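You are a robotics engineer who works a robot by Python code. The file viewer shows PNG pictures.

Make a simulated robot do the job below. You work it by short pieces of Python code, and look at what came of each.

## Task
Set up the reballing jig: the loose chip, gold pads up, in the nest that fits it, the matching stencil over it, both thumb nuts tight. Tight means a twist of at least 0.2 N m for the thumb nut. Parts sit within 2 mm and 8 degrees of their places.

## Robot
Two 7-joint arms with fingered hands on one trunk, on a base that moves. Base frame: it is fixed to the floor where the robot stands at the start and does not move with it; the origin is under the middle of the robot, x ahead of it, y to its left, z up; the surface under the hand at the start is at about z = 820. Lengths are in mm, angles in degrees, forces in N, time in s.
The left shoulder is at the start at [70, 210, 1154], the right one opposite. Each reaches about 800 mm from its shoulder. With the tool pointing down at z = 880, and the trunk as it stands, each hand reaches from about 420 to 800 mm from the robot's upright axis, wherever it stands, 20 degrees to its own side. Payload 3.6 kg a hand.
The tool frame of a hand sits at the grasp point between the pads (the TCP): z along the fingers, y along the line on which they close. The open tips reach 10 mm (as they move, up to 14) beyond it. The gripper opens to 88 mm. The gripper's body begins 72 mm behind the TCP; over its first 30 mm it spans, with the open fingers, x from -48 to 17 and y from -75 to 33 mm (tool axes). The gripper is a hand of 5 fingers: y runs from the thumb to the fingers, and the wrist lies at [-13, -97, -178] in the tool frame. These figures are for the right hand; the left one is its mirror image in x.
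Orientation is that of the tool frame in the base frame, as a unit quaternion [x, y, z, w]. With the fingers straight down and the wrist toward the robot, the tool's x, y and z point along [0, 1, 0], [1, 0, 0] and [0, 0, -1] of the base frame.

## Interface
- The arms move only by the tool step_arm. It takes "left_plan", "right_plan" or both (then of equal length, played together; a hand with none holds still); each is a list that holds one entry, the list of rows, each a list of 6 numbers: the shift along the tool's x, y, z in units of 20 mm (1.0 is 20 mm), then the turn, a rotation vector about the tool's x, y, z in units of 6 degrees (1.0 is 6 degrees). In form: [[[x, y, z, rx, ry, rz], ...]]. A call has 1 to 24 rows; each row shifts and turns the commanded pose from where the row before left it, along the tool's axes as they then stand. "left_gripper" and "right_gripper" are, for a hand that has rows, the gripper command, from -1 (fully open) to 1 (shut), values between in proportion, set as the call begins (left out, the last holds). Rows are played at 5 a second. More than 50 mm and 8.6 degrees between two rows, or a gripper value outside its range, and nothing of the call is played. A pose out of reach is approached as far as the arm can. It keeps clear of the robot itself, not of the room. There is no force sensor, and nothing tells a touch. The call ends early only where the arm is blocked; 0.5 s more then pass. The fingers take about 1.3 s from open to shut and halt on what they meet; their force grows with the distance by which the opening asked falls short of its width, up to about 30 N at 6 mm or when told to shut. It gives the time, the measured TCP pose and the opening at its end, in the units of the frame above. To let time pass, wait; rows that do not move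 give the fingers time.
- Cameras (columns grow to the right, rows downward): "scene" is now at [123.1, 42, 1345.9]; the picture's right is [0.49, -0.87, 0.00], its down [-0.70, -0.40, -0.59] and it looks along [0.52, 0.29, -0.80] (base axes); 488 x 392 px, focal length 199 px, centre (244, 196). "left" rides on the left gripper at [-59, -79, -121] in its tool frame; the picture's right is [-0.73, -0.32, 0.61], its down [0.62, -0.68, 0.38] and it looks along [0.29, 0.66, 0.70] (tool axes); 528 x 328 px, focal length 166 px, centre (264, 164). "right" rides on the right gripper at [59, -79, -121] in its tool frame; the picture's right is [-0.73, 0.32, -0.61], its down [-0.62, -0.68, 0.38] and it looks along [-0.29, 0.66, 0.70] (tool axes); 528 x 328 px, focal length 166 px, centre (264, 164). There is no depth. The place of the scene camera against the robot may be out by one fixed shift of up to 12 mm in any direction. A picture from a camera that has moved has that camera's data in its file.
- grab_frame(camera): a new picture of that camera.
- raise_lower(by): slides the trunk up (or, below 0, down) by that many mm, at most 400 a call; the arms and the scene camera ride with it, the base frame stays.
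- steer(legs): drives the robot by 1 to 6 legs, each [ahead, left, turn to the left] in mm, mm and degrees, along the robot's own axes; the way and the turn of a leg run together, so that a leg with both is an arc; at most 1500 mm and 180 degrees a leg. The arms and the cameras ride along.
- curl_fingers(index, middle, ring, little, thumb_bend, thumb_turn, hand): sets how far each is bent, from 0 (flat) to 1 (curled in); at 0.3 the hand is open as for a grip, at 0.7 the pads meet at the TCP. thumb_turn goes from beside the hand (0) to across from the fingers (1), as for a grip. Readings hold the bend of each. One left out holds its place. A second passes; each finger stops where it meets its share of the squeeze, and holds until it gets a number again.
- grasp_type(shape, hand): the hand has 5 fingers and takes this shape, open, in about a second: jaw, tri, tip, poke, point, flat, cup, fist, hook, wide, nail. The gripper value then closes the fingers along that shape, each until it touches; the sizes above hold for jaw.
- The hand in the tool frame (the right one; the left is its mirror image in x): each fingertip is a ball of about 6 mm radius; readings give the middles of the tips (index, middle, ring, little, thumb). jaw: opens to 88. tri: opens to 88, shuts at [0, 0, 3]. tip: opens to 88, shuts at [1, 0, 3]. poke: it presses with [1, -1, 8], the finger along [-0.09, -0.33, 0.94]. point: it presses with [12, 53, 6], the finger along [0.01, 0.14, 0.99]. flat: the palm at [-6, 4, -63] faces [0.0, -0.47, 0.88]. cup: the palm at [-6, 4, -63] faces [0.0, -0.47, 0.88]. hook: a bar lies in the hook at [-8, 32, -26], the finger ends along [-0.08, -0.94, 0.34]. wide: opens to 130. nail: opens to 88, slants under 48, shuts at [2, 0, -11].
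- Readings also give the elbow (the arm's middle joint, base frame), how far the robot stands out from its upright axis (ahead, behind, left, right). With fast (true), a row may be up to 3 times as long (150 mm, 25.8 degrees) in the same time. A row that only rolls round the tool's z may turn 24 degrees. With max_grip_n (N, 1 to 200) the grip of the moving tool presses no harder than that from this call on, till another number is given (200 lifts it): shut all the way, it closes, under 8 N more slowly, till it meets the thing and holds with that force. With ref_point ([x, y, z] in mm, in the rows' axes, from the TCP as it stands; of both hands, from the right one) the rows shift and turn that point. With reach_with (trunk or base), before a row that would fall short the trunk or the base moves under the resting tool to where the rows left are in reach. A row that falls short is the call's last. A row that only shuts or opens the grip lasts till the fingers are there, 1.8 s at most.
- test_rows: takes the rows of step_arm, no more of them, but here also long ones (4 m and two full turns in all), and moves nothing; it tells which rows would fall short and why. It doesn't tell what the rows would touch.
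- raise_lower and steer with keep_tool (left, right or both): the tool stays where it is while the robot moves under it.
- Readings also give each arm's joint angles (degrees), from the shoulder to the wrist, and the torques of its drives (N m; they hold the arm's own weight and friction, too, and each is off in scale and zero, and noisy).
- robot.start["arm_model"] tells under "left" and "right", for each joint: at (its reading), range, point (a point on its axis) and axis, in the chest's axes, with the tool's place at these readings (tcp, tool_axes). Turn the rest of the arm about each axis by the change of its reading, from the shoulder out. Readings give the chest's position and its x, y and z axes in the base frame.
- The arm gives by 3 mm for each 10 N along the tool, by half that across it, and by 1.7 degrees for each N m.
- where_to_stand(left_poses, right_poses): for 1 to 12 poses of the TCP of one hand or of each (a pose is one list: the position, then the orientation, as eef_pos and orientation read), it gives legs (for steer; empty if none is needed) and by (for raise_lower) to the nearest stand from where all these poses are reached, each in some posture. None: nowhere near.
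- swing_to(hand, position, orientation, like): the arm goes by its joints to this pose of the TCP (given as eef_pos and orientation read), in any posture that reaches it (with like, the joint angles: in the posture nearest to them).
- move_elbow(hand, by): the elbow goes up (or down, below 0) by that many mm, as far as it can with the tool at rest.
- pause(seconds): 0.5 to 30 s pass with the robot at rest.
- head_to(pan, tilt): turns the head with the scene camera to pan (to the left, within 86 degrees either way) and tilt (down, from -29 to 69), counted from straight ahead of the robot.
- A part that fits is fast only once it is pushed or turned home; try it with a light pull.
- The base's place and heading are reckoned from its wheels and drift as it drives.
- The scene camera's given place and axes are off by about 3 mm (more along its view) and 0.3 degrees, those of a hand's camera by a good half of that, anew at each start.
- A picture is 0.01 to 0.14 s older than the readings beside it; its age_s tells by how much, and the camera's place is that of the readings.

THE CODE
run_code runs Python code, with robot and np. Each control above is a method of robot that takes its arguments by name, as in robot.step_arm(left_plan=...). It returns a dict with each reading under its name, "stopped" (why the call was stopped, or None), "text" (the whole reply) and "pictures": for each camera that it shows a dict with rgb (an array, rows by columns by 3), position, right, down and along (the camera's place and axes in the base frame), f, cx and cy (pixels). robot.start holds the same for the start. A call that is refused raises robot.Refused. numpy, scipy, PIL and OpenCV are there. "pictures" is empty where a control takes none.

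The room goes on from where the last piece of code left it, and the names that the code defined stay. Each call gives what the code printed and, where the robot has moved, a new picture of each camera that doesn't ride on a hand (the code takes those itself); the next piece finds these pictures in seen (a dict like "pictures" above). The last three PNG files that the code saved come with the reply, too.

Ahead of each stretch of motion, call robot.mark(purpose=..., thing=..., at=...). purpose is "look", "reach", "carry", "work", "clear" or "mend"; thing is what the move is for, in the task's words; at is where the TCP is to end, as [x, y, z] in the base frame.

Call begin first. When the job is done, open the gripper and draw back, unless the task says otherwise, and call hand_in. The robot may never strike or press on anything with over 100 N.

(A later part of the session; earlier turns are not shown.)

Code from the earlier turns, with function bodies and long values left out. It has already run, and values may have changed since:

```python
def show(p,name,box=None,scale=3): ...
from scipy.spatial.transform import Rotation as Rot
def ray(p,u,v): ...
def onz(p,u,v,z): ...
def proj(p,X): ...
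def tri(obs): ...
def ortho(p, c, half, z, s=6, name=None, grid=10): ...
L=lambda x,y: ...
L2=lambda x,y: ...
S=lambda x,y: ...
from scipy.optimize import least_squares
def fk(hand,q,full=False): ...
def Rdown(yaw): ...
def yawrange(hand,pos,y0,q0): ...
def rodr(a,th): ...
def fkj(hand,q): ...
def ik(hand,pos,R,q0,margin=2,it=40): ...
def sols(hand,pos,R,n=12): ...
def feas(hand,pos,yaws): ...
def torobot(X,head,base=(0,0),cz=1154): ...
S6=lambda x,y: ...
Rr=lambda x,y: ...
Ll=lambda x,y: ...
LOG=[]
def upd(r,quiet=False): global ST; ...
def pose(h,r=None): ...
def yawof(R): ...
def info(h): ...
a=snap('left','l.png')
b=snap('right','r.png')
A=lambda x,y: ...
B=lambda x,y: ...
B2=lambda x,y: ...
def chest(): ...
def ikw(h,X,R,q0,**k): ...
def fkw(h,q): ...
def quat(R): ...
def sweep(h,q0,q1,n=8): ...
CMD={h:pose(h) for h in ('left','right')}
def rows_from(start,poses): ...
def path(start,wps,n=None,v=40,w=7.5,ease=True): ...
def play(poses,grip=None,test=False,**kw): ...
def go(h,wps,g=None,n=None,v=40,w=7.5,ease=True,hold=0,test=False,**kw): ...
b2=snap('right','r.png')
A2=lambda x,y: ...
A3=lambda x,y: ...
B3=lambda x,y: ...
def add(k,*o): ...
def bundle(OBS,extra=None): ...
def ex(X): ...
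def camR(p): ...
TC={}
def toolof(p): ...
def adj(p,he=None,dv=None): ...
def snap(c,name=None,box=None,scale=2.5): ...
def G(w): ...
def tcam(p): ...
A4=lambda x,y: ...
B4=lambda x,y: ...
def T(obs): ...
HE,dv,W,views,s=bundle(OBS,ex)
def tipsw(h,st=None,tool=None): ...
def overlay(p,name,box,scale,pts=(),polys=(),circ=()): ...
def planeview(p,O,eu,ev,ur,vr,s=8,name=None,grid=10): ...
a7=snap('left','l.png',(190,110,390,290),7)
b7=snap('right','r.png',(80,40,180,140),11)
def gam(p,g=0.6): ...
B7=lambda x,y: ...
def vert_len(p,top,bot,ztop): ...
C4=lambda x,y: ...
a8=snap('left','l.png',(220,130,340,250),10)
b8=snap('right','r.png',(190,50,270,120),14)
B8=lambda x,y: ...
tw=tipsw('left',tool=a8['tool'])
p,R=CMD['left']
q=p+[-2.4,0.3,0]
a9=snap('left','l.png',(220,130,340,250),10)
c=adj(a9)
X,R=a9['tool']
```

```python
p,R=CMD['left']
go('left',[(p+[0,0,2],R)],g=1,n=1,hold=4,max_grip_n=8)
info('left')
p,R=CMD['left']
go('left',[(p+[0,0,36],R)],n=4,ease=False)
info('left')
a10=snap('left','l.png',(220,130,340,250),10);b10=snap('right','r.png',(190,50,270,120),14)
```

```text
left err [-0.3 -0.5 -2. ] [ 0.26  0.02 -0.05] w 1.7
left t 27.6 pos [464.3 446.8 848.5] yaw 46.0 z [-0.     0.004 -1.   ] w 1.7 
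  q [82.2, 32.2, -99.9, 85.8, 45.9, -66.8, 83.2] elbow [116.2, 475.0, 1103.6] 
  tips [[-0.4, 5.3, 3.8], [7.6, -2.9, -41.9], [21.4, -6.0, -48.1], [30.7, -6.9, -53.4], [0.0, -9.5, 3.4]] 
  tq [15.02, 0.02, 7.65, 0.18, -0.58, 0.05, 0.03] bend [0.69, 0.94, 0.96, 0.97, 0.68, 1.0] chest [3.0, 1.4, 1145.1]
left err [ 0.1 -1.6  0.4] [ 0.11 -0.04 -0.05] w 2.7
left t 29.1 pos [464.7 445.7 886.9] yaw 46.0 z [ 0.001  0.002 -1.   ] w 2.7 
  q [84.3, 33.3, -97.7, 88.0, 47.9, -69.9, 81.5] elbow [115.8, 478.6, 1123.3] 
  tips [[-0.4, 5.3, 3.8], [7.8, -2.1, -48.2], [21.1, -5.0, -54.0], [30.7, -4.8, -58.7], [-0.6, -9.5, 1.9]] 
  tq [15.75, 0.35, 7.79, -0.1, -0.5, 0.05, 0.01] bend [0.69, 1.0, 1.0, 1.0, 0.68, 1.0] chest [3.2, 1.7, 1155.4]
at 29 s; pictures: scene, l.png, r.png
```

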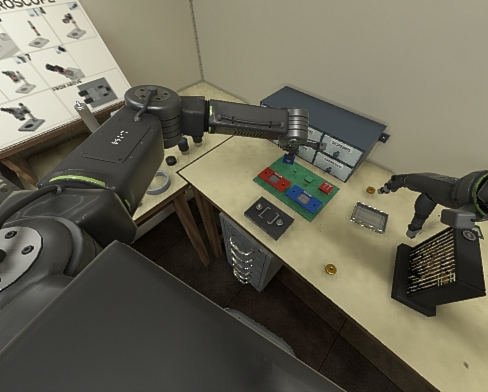

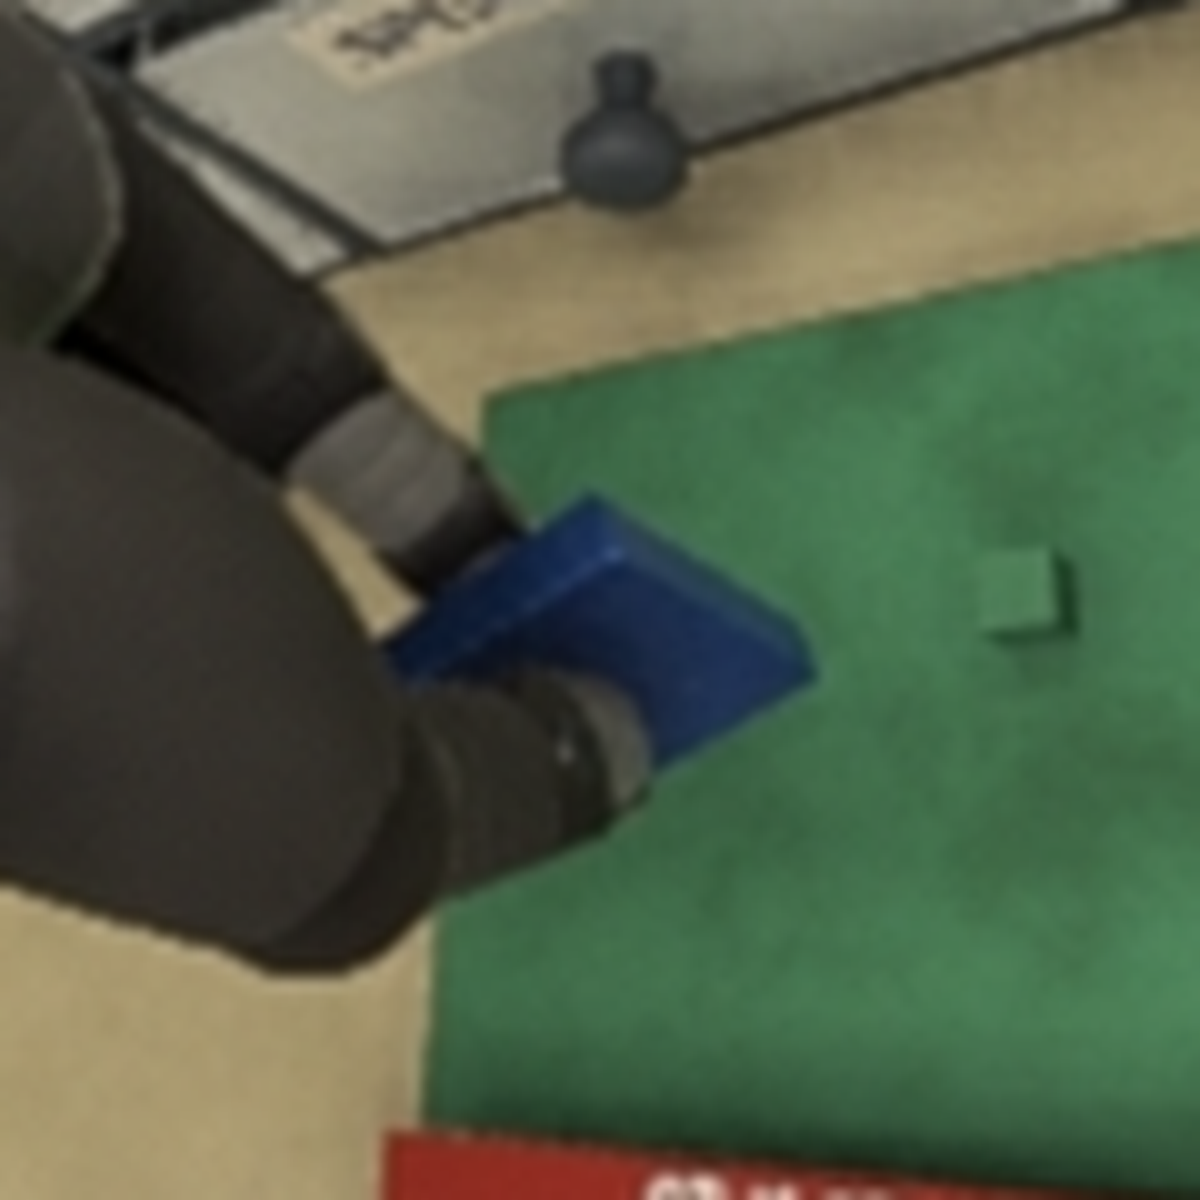

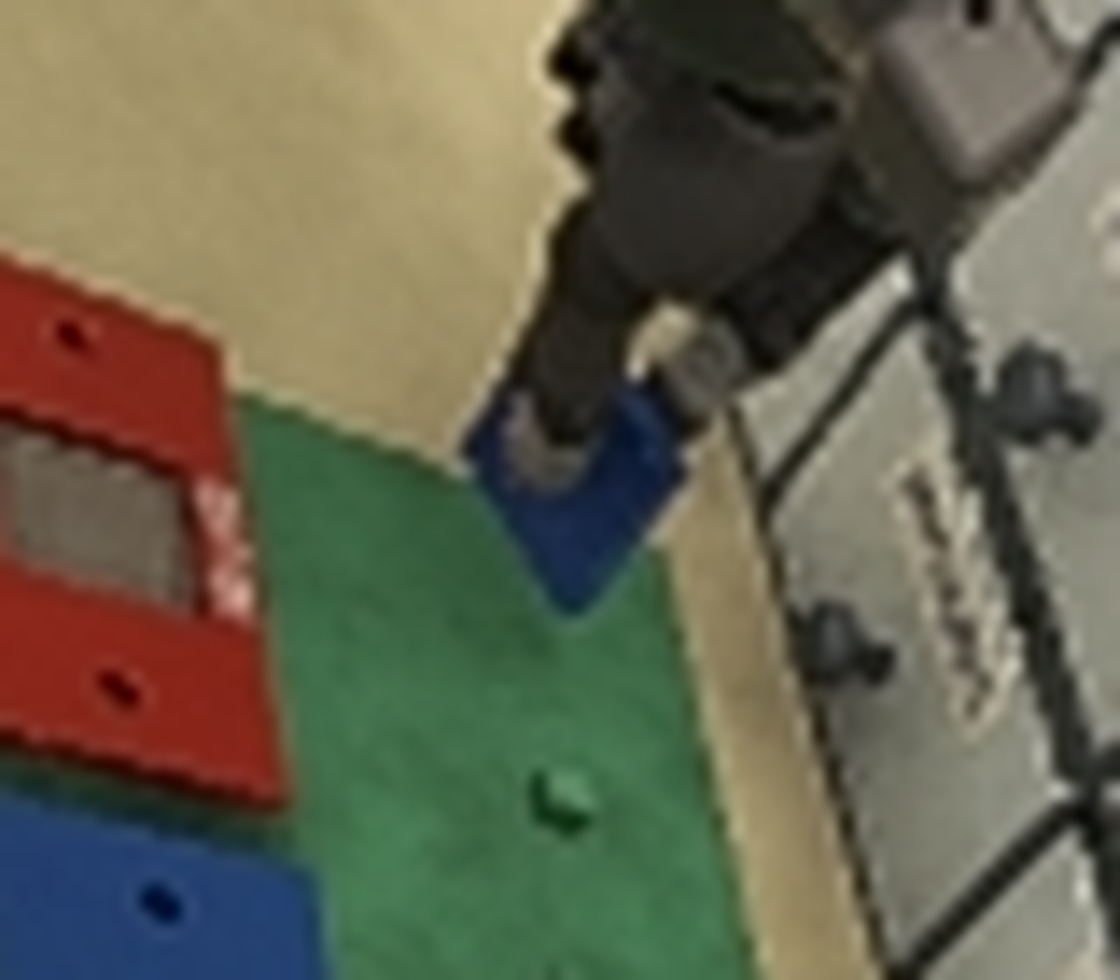

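```python
def camtool(h):
    """camera of hand h expressed in its tool frame, as a picture dict without rgb"""
    t,Rc=TC[h];he=HE[h];dR=Rot.from_rotvec(np.radians(he[3:])).as_matrix();Rc=dR@Rc
    return dict(position=t+he[:3],right=Rc[:,0],down=Rc[:,1],along=Rc[:,2],f=166.2,cx=264.,cy=164.)
def linedist(c,Pa,Pb,uv):
    a_,b_=proj(c,Pa),proj(c,Pb);d=(b_-a_)/np.linalg.norm(b_-a_);return d[0]*(uv[1]-a_[1])-d[1]*(uv[0]-a_[0])
def nestfit(ptsobs,lineobs,y0,x0=None,sz=34.5):
    ct=camtool('left');h=sz/2
    def mk(x):
        Rn=Rot.from_rotvec(np.radians(x[3:6])).as_matrix()
        return lambda a,b,c_:x[:3]+Rn@np.array([a*h,b*3,c_*h])
    def f(x):
        N=mk(x);r=[]
        for k,uv in ptsobs:r+=list((proj(ct,N(*k))-uv)/.25)
        for k1,k2,uv in lineobs:r.append(linedist(ct,N(*k1),N(*k2),uv)/.2)
        r.append((x[1]-y0)/.7)
        return r
    s=least_squares(f,np.array([0,y0,6,0,0,0.]));return s.x,np.round(s.fun,1),mk(s.x)
x,res,N=nestfit([((-1,1,-1),C4(592,489)),((-1,-1,-1),C4(622,548)),((-1,-1,1),C4(821,675)),((-1,1,1),C4(797,620))],
 [((-1,1,-1),(1,1,-1),C4(380,642)),((-1,-1,1),(1,-1,1),C4(655,772)),((-1,-1,-1),(1,-1,-1),C4(440,675))],-2.1)
print(x.round(2),res)
JC=np.array([302.3,318.4,836]);JY=17.0
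JU=Rdown(JY)[:,1];JV=Rdown(JY)[:,0]
def Rx(d):return Rot.from_euler('x',d,degrees=True).as_matrix()
Rn=Rot.from_rotvec(np.radians(x[3:6])).as_matrix()
Rt=Rdown(JY)@Rx(-20)@Rn.T
piv=N(0,-1,1)
Pt=JC+11.5*JU+[0,0,14]-Rt@piv
print(Pt,yawof(Rt))
pl=path(CMD['left'],[((445,428,903),Rdown(40)@Rx(-3)),((330,338,905),Rdown(23)@Rx(-16)),(Pt+[0,0,14],Rt),(Pt,Rt)],n=13)
print(play({'left':pl},test=True)['text'])
```

```text
[ 0.2  -2.83  6.27  3.23 -0.02  3.96] [ 2.   1.2 -1.1  0.1 -0.4 -1.4 -0.4  0.1  0.9  0.7 -1.8 -1. ]
[310.49049172 320.88277923 874.11371888] 21.30677083331263
every row is in reach
left fingertips at the last pose, as now bent (base frame): [[317.0, 322.0, 872.0], [288.0, 321.0, 918.0], [278.0, 332.0, 921.0], [273.0, 341.0, 925.0], [303.0, 318.0, 868.0]]
at 29 s; pictures: scene
```

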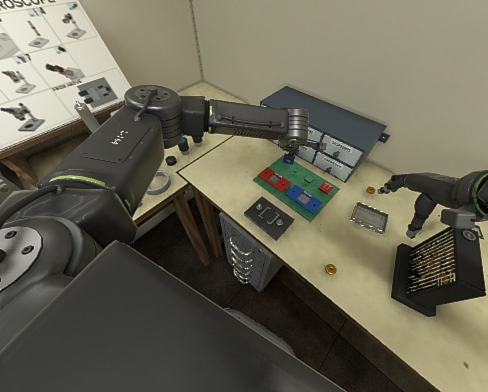

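```python
robot.mark(purpose='carry',thing='nest',at=[309,320,860])
play({'left':pl+pl[-1:]})
info('left')
a11=snap('left','l.png',(220,130,360,260),9);b11=snap('right','r.png',(90,50,170,130),14)
print(tcam(a11),CMD['left'][0])
```

```text
left err [-0.2 -0.7 -0.6] [-0.29  0.17 -0.33] w 2.9
left t 32.2 pos [310.3 320.2 873.5] yaw 21.1 z [ 0.374  0.111 -0.921] w 2.9 
  q [72.9, 54.2, -111.2, 140.2, -6.2, -75.8, 99.2] elbow [-0.8, 515.8, 1082.4] 
  tips [[-0.7, 6.2, 2.4], [7.8, -2.1, -48.2], [20.8, -4.7, -54.6], [31.3, -3.9, -59.2], [-0.6, -9.5, 1.9]] 
  tq [8.55, 1.88, 5.31, 2.38, -0.85, -0.04, 0.01] bend [0.69, 1.0, 1.0, 1.0, 0.68, 1.0] chest [2.9, 0.8, 1152.8]
(array([309.82, 322.12, 873.49]), np.float64(21.01), array([ 0.3715,  0.1131, -0.9215])) [310.49049172 320.88277923 874.11371888]
at 32 s; pictures: scene, l.png, r.png
```

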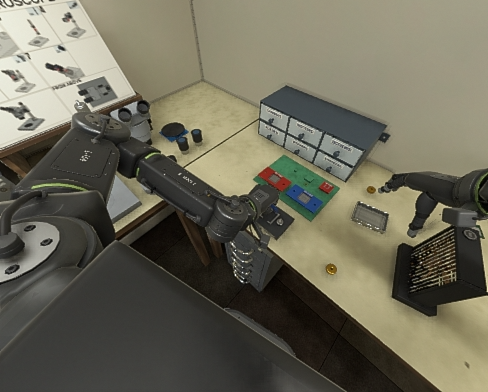

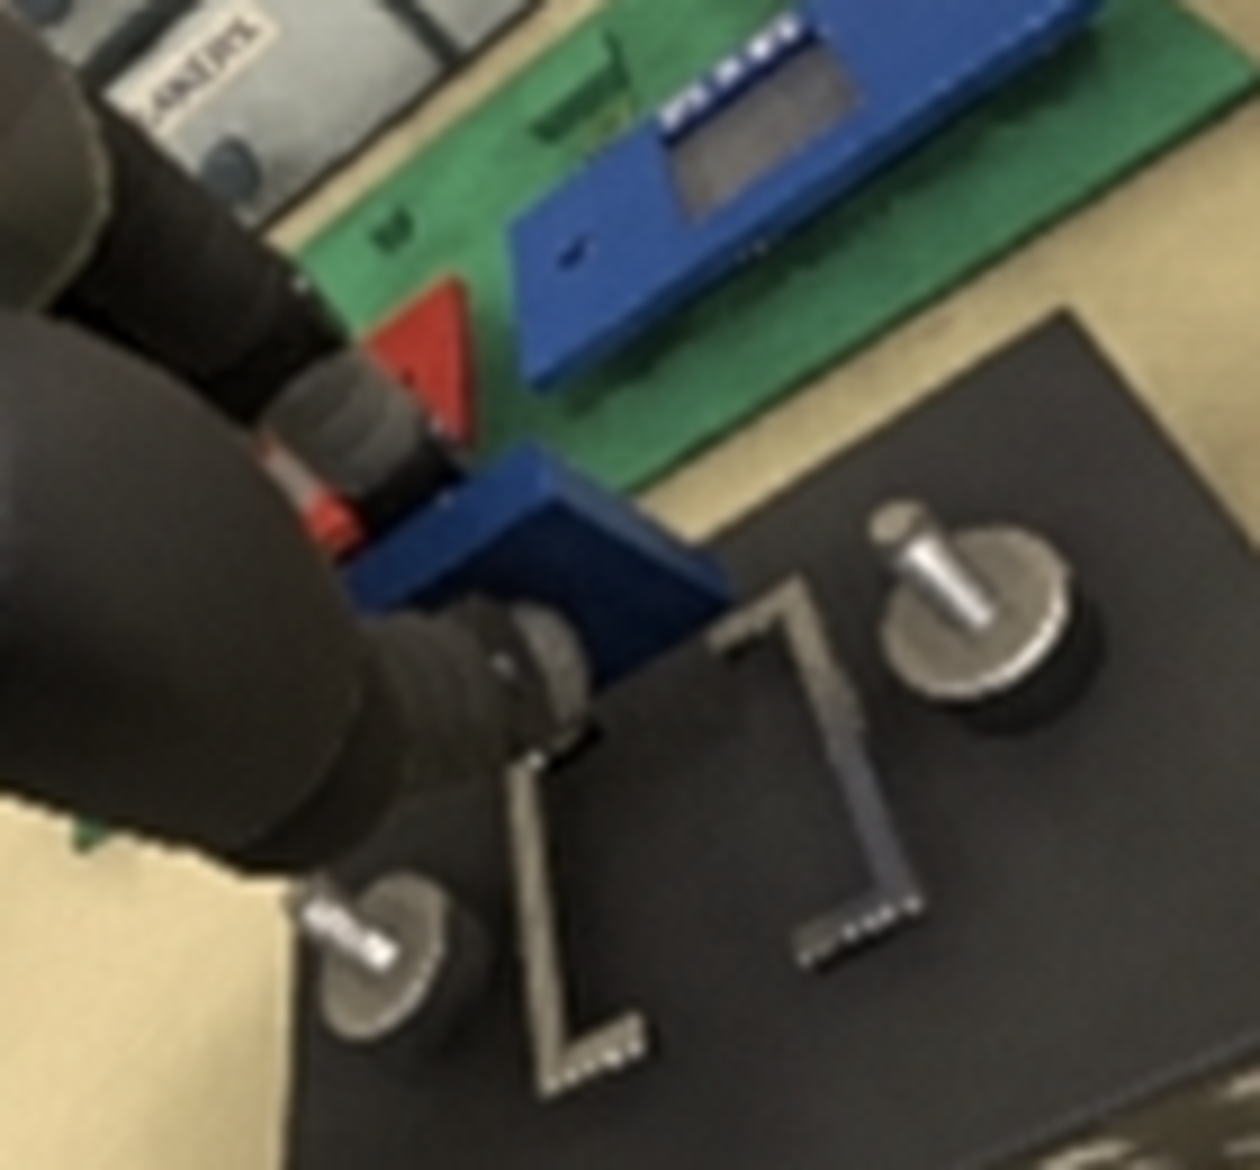

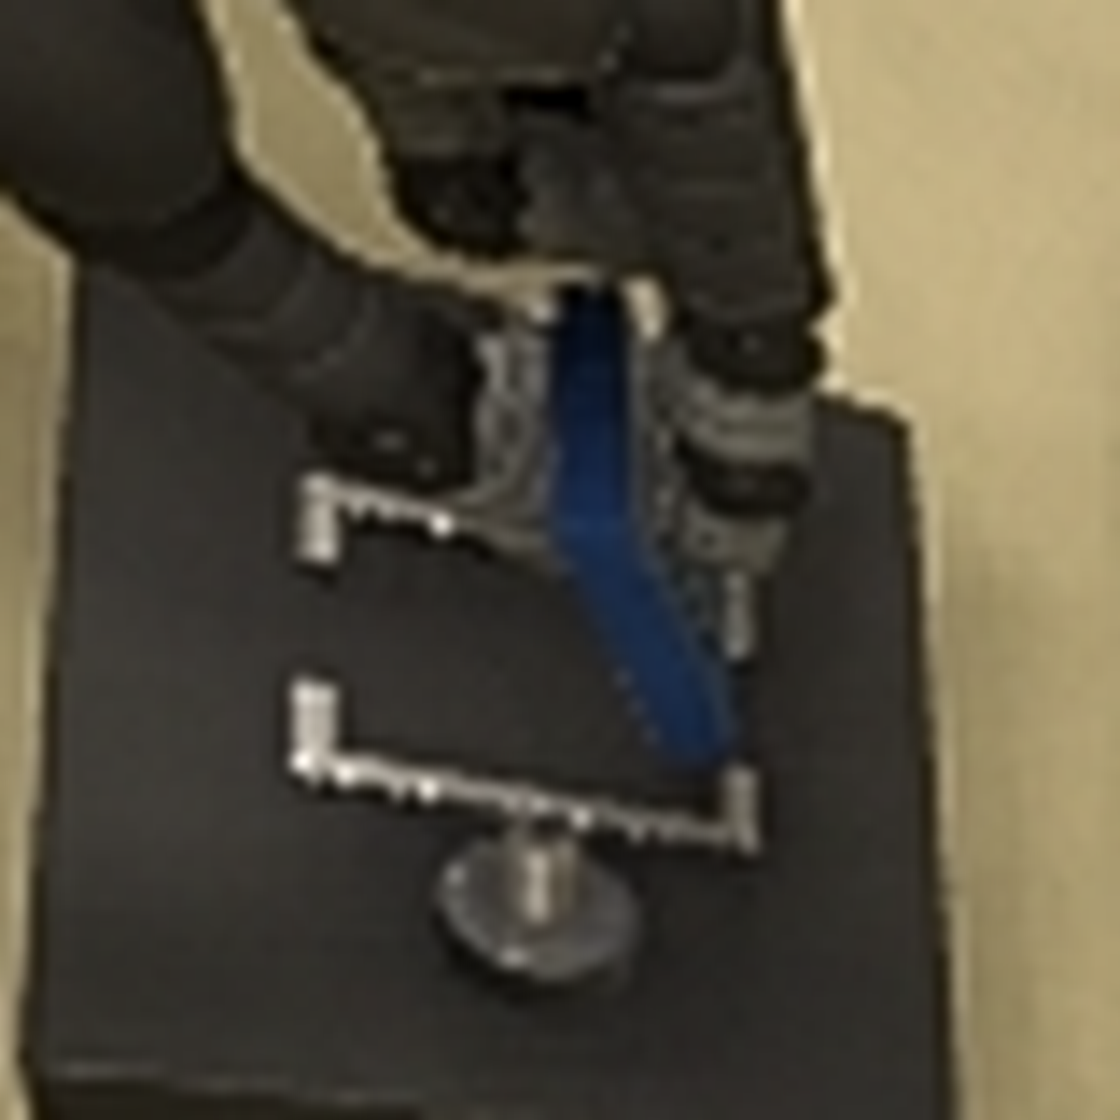

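```python
show(gam(b11,.6),'r.png',(122,66,154,110),28)
show(gam(a11,.6),'l.png',(265,175,345,258),15)
```

```text
at 32 s; pictures: r.png, l.png
```

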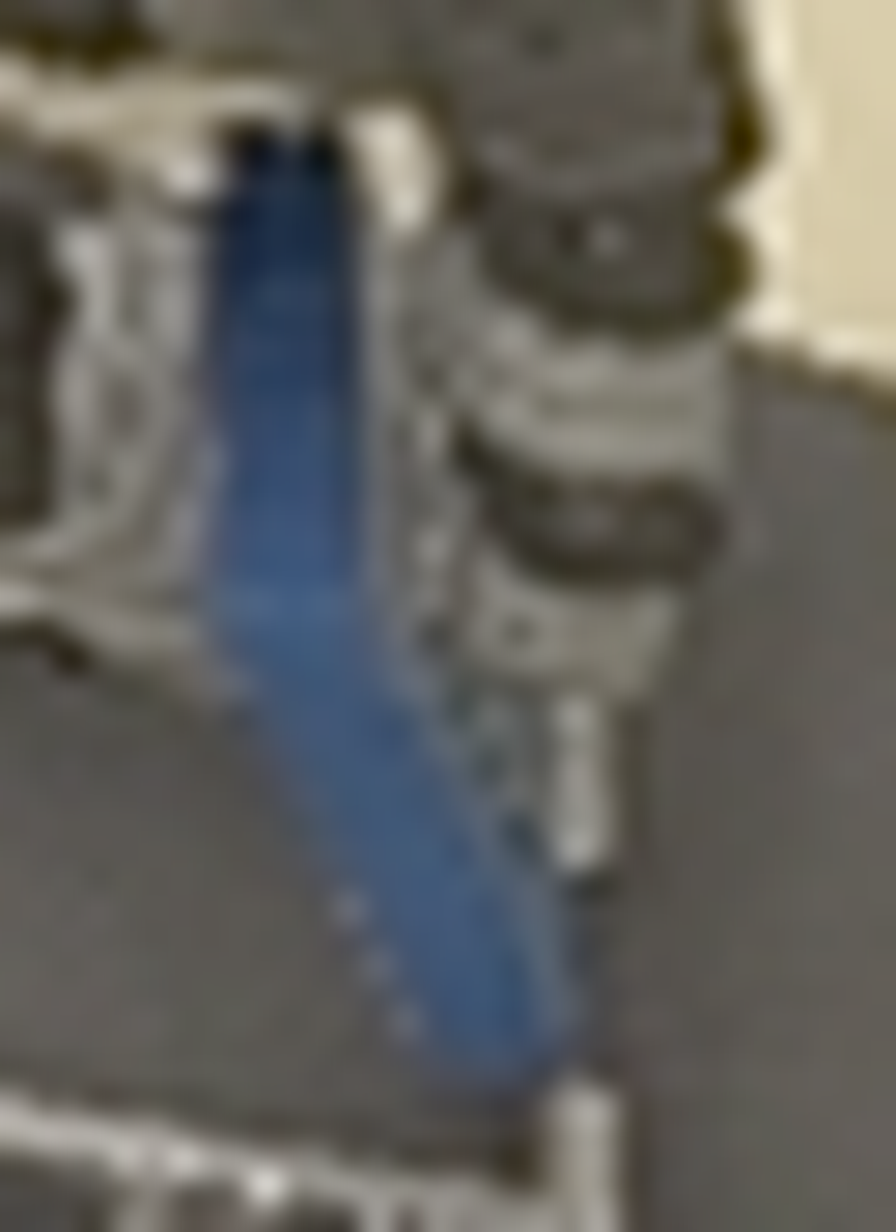

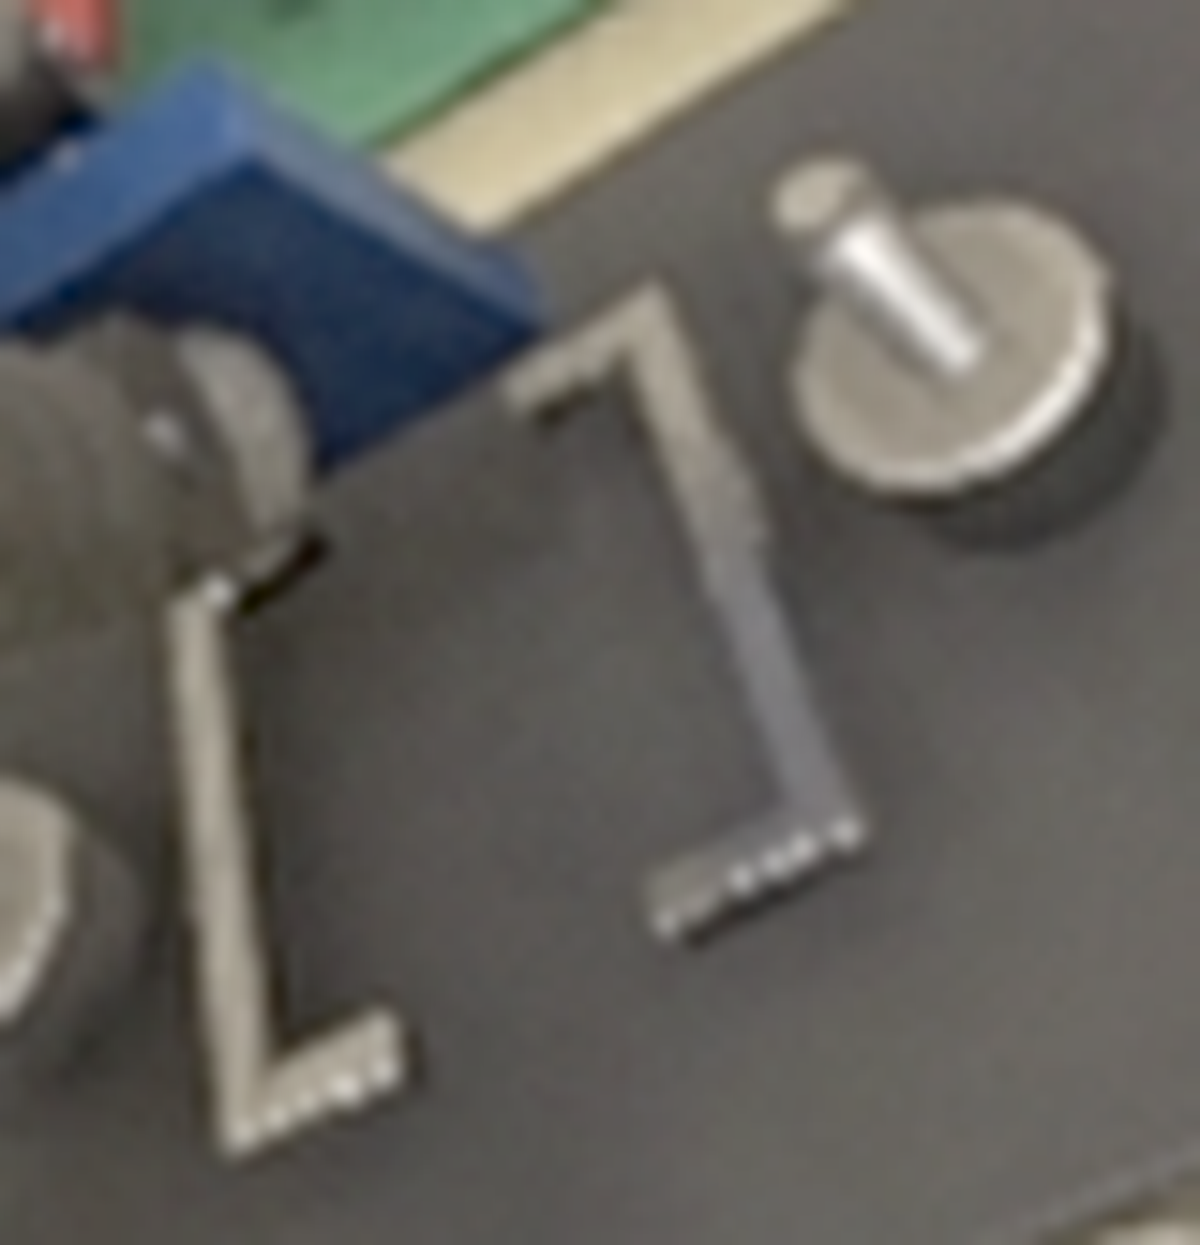

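```python
robot.mark(purpose='look',thing='nest',at=[310,321,884])
HOV=CMD['left']
Rz=lambda d:Rot.from_euler('z',d,degrees=True).as_matrix()
go('left',[(HOV[0]+[0,0,10],Rz(-30)@HOV[1])],n=5)
a12=snap('left');b12=snap('right')
show(gam(b12,.7),'r.png',(112,56,162,110),22)
```

```text
left err [-0.6  0.6 -1.9] [0.19 0.14 0.11] w 2.9
at 34 s; pictures: scene, r.png
```

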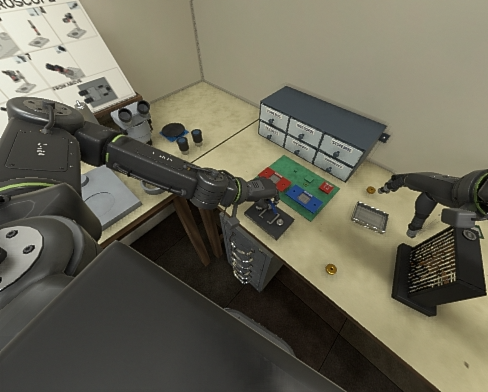

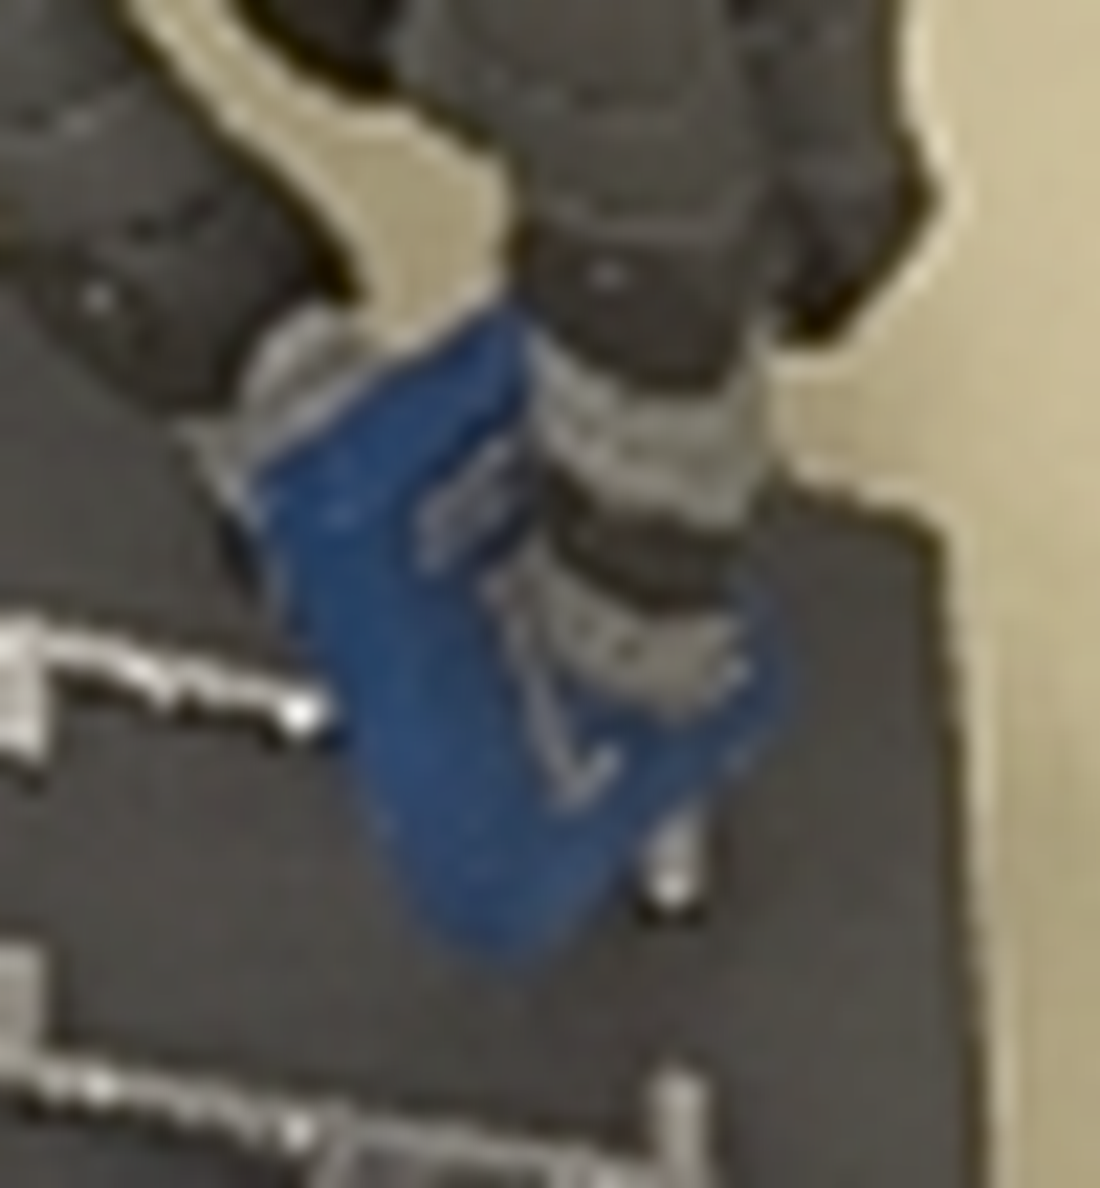

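```python
def JP(u,v,z): return JC+u*JU+v*JV+np.array([0,0,z])
A11=lambda x,y:(265+x/15,175+y/15)
A11w=lambda x,y:(220+x/9,130+y/9)
B11=lambda x,y:(90+x/14,50+y/14)
A7=lambda x,y:(270+x/18,150+y/18)
B7j=lambda x,y:(80+x/11,40+y/11)
# jig features as functions of dims d=[o,i,g,hw,sv,hs,hc,pu,pv]
JF={'o fr':lambda d:(d[0],-d[0],d[3]),'o nr':lambda d:(-d[0],-d[0],d[3]),'o nl':lambda d:(-d[0],d[0],d[3]),'o fl':lambda d:(d[0],d[0],d[3]),
'i fr':lambda d:(d[1],-d[1],d[3]),'i nr':lambda d:(-d[1],-d[1],d[3]),'i nl':lambda d:(-d[1],d[1],d[3]),
'c fr':lambda d:((d[0]+d[1])/2,-(d[0]+d[1])/2,d[3]),'c nr':lambda d:(-(d[0]+d[1])/2,-(d[0]+d[1])/2,d[3]),'c nl':lambda d:(-(d[0]+d[1])/2,(d[0]+d[1])/2,d[3]),'c fl':lambda d:((d[0]+d[1])/2,(d[0]+d[1])/2,d[3]),
'e fr':lambda d:((d[0]+d[1])/2,-d[2],d[3]),'e nr':lambda d:(-(d[0]+d[1])/2,-d[2],d[3]),'e nl':lambda d:(-(d[0]+d[1])/2,d[2],d[3]),'e fl':lambda d:((d[0]+d[1])/2,d[2],d[3]),
'st r':lambda d:(0,-d[4],d[5]),'st l':lambda d:(0,d[4],d[5]),'co r':lambda d:(0,-d[4],d[6]),'co l':lambda d:(0,d[4],d[6]),
'p fr':lambda d:(d[7],-d[8],0),'p nr':lambda d:(-d[7],-d[8],0),'p nl':lambda d:(-d[7],d[8],0),'p fl':lambda d:(d[7],d[8],0)}
JO=[(a11,{'o fr':A11(658,280),'o nr':A11(872,835),'o nl':A11(228,1162),'i fr':A11(632,350),'i nr':A11(785,808),'i nl':A11(275,1068),'e fr':A11(507,396),'e nr':A11(652,910),'e nl':A11(397,1040),'st r':A11(820,197),'co r':A11(948,343),'co l':A11w(382,955),'p fr':A11w(1065,303)}),
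(a7,{'o fr':A7(315,342),'o nr':A7(700,995),'i fr':A7(295,430),'i nr':A7(600,975),'e fr':A7(150,508),'e nr':A7(478,1113),'st r':A7(568,303),'co r':A7(712,416),'p fr':A4(848,165)[1:],'p nr':A4(1265,620)[1:],'p nl':A4(415,1148)[1:]}),
(b,{'o fl':B2(725,374)[1:],'o nl':B2(338,672)[1:],'o fr':B2(940,553)[1:],'o nr':B2(577,868)[1:],'e fl':B2(780,434)[1:],'e fr':B2(862,510)[1:],'e nl':B2(420,718)[1:],'e nr':B2(519,799)[1:],'co l':B2(443,440)[1:],'co r':B2(845,783)[1:],'p fl':B2(707,92)[1:],'p fr':B2(1250,577)[1:]}),
(b11,{'c nl':B11(320,490),'c nr':B11(312,758),'c fr':B11(742,832),'e nl':B11(318,563),'e nr':B11(315,682),'e fr':B11(740,768),'e fl':B11(737,655),'co r':B11(538,900),'st r':B11(546,828),'p fl':B11(912,422),'p nr':B11(22,1060)}),
(b2,{'p fl':B3(560,221)[1:],'p fr':B3(588,618)[1:],'p nl':B3(119,98)[1:],'p nr':B3(86,568)[1:],'st l':B3(362,170)[1:],'co l':B3(362,208)[1:],'st r':B3(366,446)[1:],'co r':B3(362,484)[1:]}),
(a,{'p fl':A(570,632)[1:],'p fr':A(1200,295)[1:],'p nl':A(803,820)[1:],'st l':A(813,597)[1:],'co l':A(804,636)[1:],'o fl':A(818,559)[1:],'o nl':A(972,655)[1:],'o fr':A(1048,437)[1:],'o nr':A(1232,533)[1:]})]
SV=np.r_[1.,1.,1.,.15,.15,.15]
def f(x):
    d=x[:9];dv=x[9:].reshape(-1,6);r=[]
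    for (p,o),v in zip(JO,dv):
        c=adj(p,None,v)
        for k,uv in o.items():r+=list((proj(c,JP(*JF[k](d)))-uv)/.3)
        r+=list(v/SV)
    return r
s=least_squares(f,np.r_[21,18,8.5,4,38,22,9,40,60,np.zeros(6*len(JO))],loss='soft_l1',f_scale=2)
print(s.x[:9].round(2));print(s.x[9:].reshape(-1,6).round(2));print(np.sqrt(np.mean(s.fun**2)))
JD=s.x[:9].copy();DV11=s.x[9:15].copy();DVb=s.x[27:33].copy()
```

```text
[21.44 17.87  8.68  4.11 37.85 22.75  8.9  41.13 61.04]
[[ 1.92 -0.48 -0.1  -0.03  0.04  0.03]
 [-0.34  0.45  0.1   0.02 -0.02  0.04]
 [ 0.25 -0.23 -0.25 -0.01 -0.04  0.05]
 [-0.03  0.75  0.25  0.16  0.02  0.12]
 [ 0.07  0.28  0.25  0.02  0.04 -0.  ]
 [-0.58 -0.05  0.33 -0.03  0.04  0.1 ]]
0.8347378932265048
at 34 s; pictures: none, as the robot has not moved
```

```python
RJ=np.c_[JU,JV,[0,0,1]]
def toJ(X):return RJ.T@(X-JC)
def boxfit(obs,lines,X0,R0,sz=None,prior=None):
    def mk(x):
        Rn=Rot.from_rotvec(np.radians(x[3:6])).as_matrix()@R0;h=x[6]/2
        return (lambda a,b,c_:X0+x[:3]+Rn@np.array([a*h,b*3,c_*h])),Rn
    def f(x):
        N,_=mk(x);r=[]
        for c,k,uv,sg in obs:r+=list((proj(c,N(*k))-uv)/sg)
        for c,k1,k2,uv in lines:r.append(linedist(c,N(*k1),N(*k2),uv)/.2)
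        r.append((x[6]-34.7)/.4)
        return r
    s=least_squares(f,np.r_[np.zeros(6),34.5]);return s.x,np.round(s.fun,1),*mk(s.x)
ca=adj(a11,None,DV11);cb=adj(b11,None,DVb)
Bz=lambda x,y:(122+x/28,66+y/28)
x,res,N,Rn=boxfit([(ca,(-1,1,-1),A11(213,56),.3),(ca,(-1,-1,-1),A11(245,158),.3),(ca,(-1,-1,1),A11(552,322),.3),(ca,(-1,1,1),A11(525,262),.4),
 (cb,(-1,-1,-1),Bz(208,605),.3),(cb,(-1,1,-1),Bz(372,598),.3),(cb,(-1,-1,1),Bz(440,1090),.4),(cb,(-1,1,1),Bz(585,1050),.4),(cb,(1,-1,-1),Bz(225,125),.5),(cb,(1,1,-1),Bz(348,120),.5)],
 [(ca,(-1,-1,1),(1,-1,1),A11(325,478)),(ca,(-1,1,-1),(1,1,-1),A11(0,205)),(ca,(-1,-1,-1),(1,-1,-1),A11(40,325))],JP(8,0,30),Rdown(JY)@Rx(-20))
print(x.round(2),res)
for k in[(-1,-1,1),(1,-1,1),(-1,1,1),(1,1,1),(-1,-1,-1),(1,-1,-1)]:print(k,toJ(N(*k)).round(2))
Xt=a11['tool'][0]+DV11[:3];Rt_=Rot.from_rotvec(np.radians(DV11[3:])).as_matrix()@a11['tool'][1]
print('in hand',(Rt_.T@(N(0,0,0)-Xt)).round(2),np.degrees(Rot.from_matrix(Rt_.T@Rn).as_rotvec()).round(2),'tool vs cmd',(Xt-HOV[0]).round(2),(Xt-pose('left',a11['st'])[0]).round(2))
NH=(Rt_.T@(N(0,0,0)-Xt),Rt_.T@Rn,x[6])
overlay(dict(a11,position=ca['position']-(adj(a11)['position']-a11['position'])),'l.png',(250,170,345,258),13,polys=[[N(-1,-1,-1),N(1,-1,-1),N(1,-1,1),N(-1,-1,1)],[N(-1,1,-1),N(1,1,-1),N(1,1,1),N(-1,1,1)],[JP(18,18,4),JP(18,-18,4),JP(-18,-18,4),JP(-18,18,4)]])
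```

```text
[ 1.04  0.93  0.56 -1.2  -1.1   0.32 34.94] [-0.9  2.8 -0.1 -1.   1.   0.8 -1.1 -2.2  1.   0.7 -2.3  1.9  1.6 -1.9
 -0.7  1.6 -1.3  0.2 -0.8  1.1  0.   5.1 -6.3  0.6]
(-1, -1, 1) [ 12.73 -17.3   13.61]
(1, -1, 1) [12.54 17.62 12.71]
(-1, 1, 1) [ 18.34 -17.22  15.73]
(1, 1, 1) [18.15 17.71 14.83]
(-1, -1, -1) [  0.38 -16.53  46.28]
(1, -1, -1) [ 0.19 18.4  45.39]
in hand [ 0.47 -3.28  6.02] [ 2.15 -1.16  2.9 ] tool vs cmd [ 1.25  0.75 -0.73] [ 1.44  1.44 -0.11]
at 34 s; pictures: l.png
```

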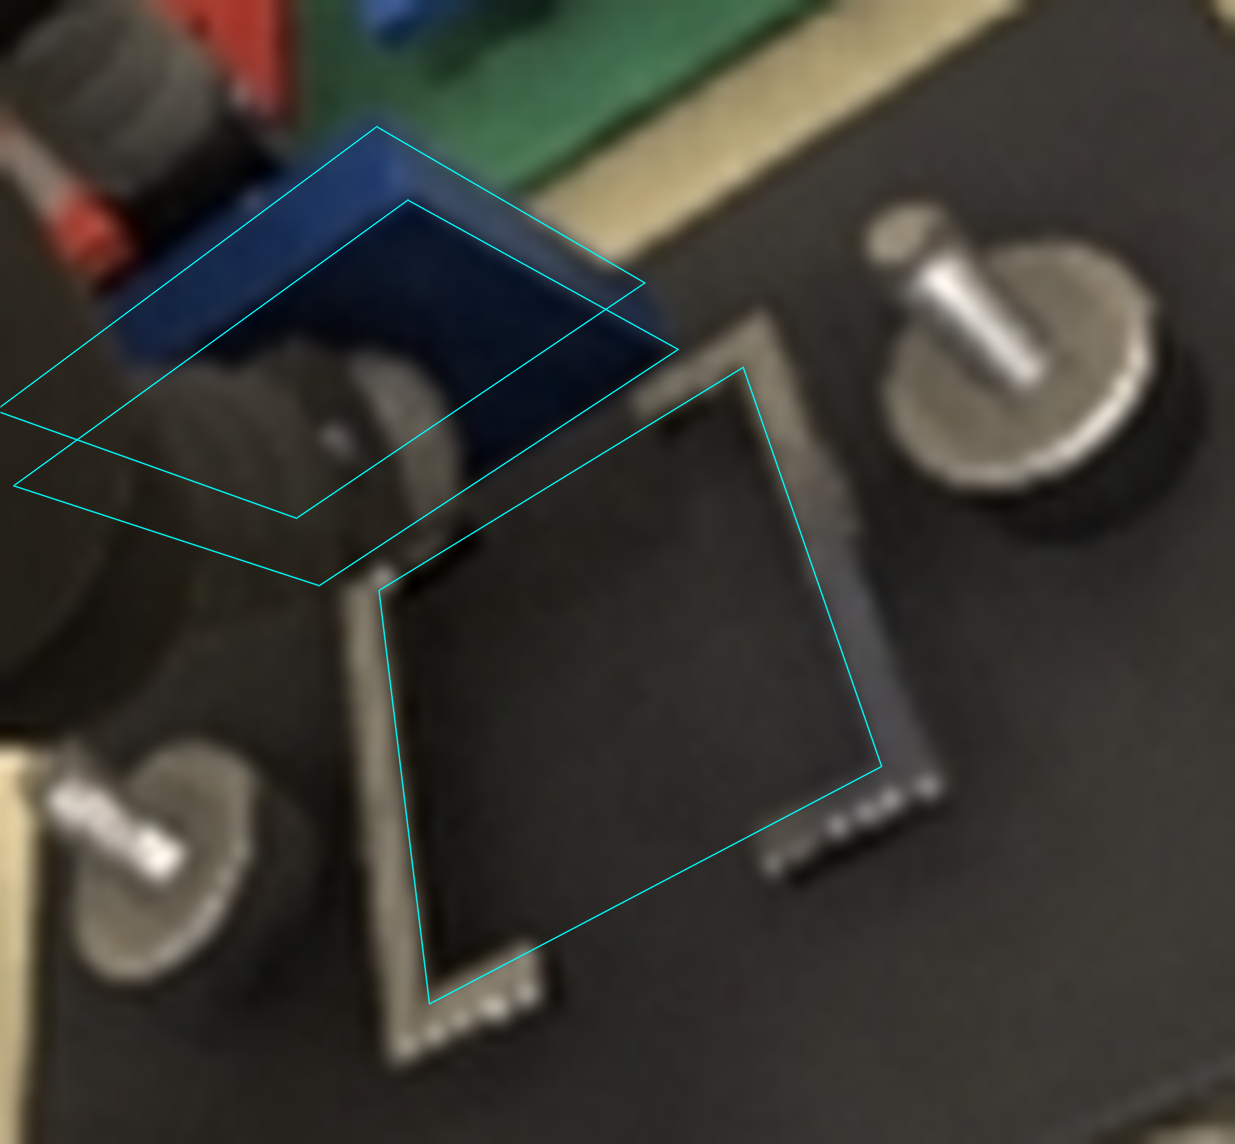

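```python
robot.mark(purpose='carry',thing='nest',at=[309,320,860])
Rf=Rot.from_rotvec(np.radians(0.8*JU)).as_matrix()@HOV[1]
Pf=HOV[0]-1.3*JU-0.45*JV+[0,0,-7.2]
go('left',[(Pf+[0,0,6],Rf),(Pf,Rf)],n=7,hold=1)
info('left')
a13=snap('left');b13=snap('right')
show(gam(a13,.6),'l.png',(250,165,345,258),13);show(gam(b13,.6),'r.png',(105,66,160,125),20)
```

```text
left err [ 0.4 -1.6 -0.7] [-0.12  0.27 -0.28] w 2.9
left t 35.6 pos [309.8 318.5 866.2] yaw 20.7 z [ 0.369  0.126 -0.921] w 2.9 
  q [70.6, 53.1, -110.8, 139.1, -7.8, -76.8, 98.7] elbow [0.3, 512.2, 1074.1] 
  tips [[-0.7, 6.2, 2.4], [7.8, -2.1, -48.2], [20.8, -4.7, -54.6], [31.3, -3.9, -59.2], [-0.6, -9.5, 1.9]] 
  tq [8.65, 1.14, 5.54, 1.99, -0.84, -0.02, 0.02] bend [0.69, 1.0, 1.0, 1.0, 0.68, 1.0] chest [2.8, 0.7, 1153.6]
at 36 s; pictures: scene, l.png, r.png
```

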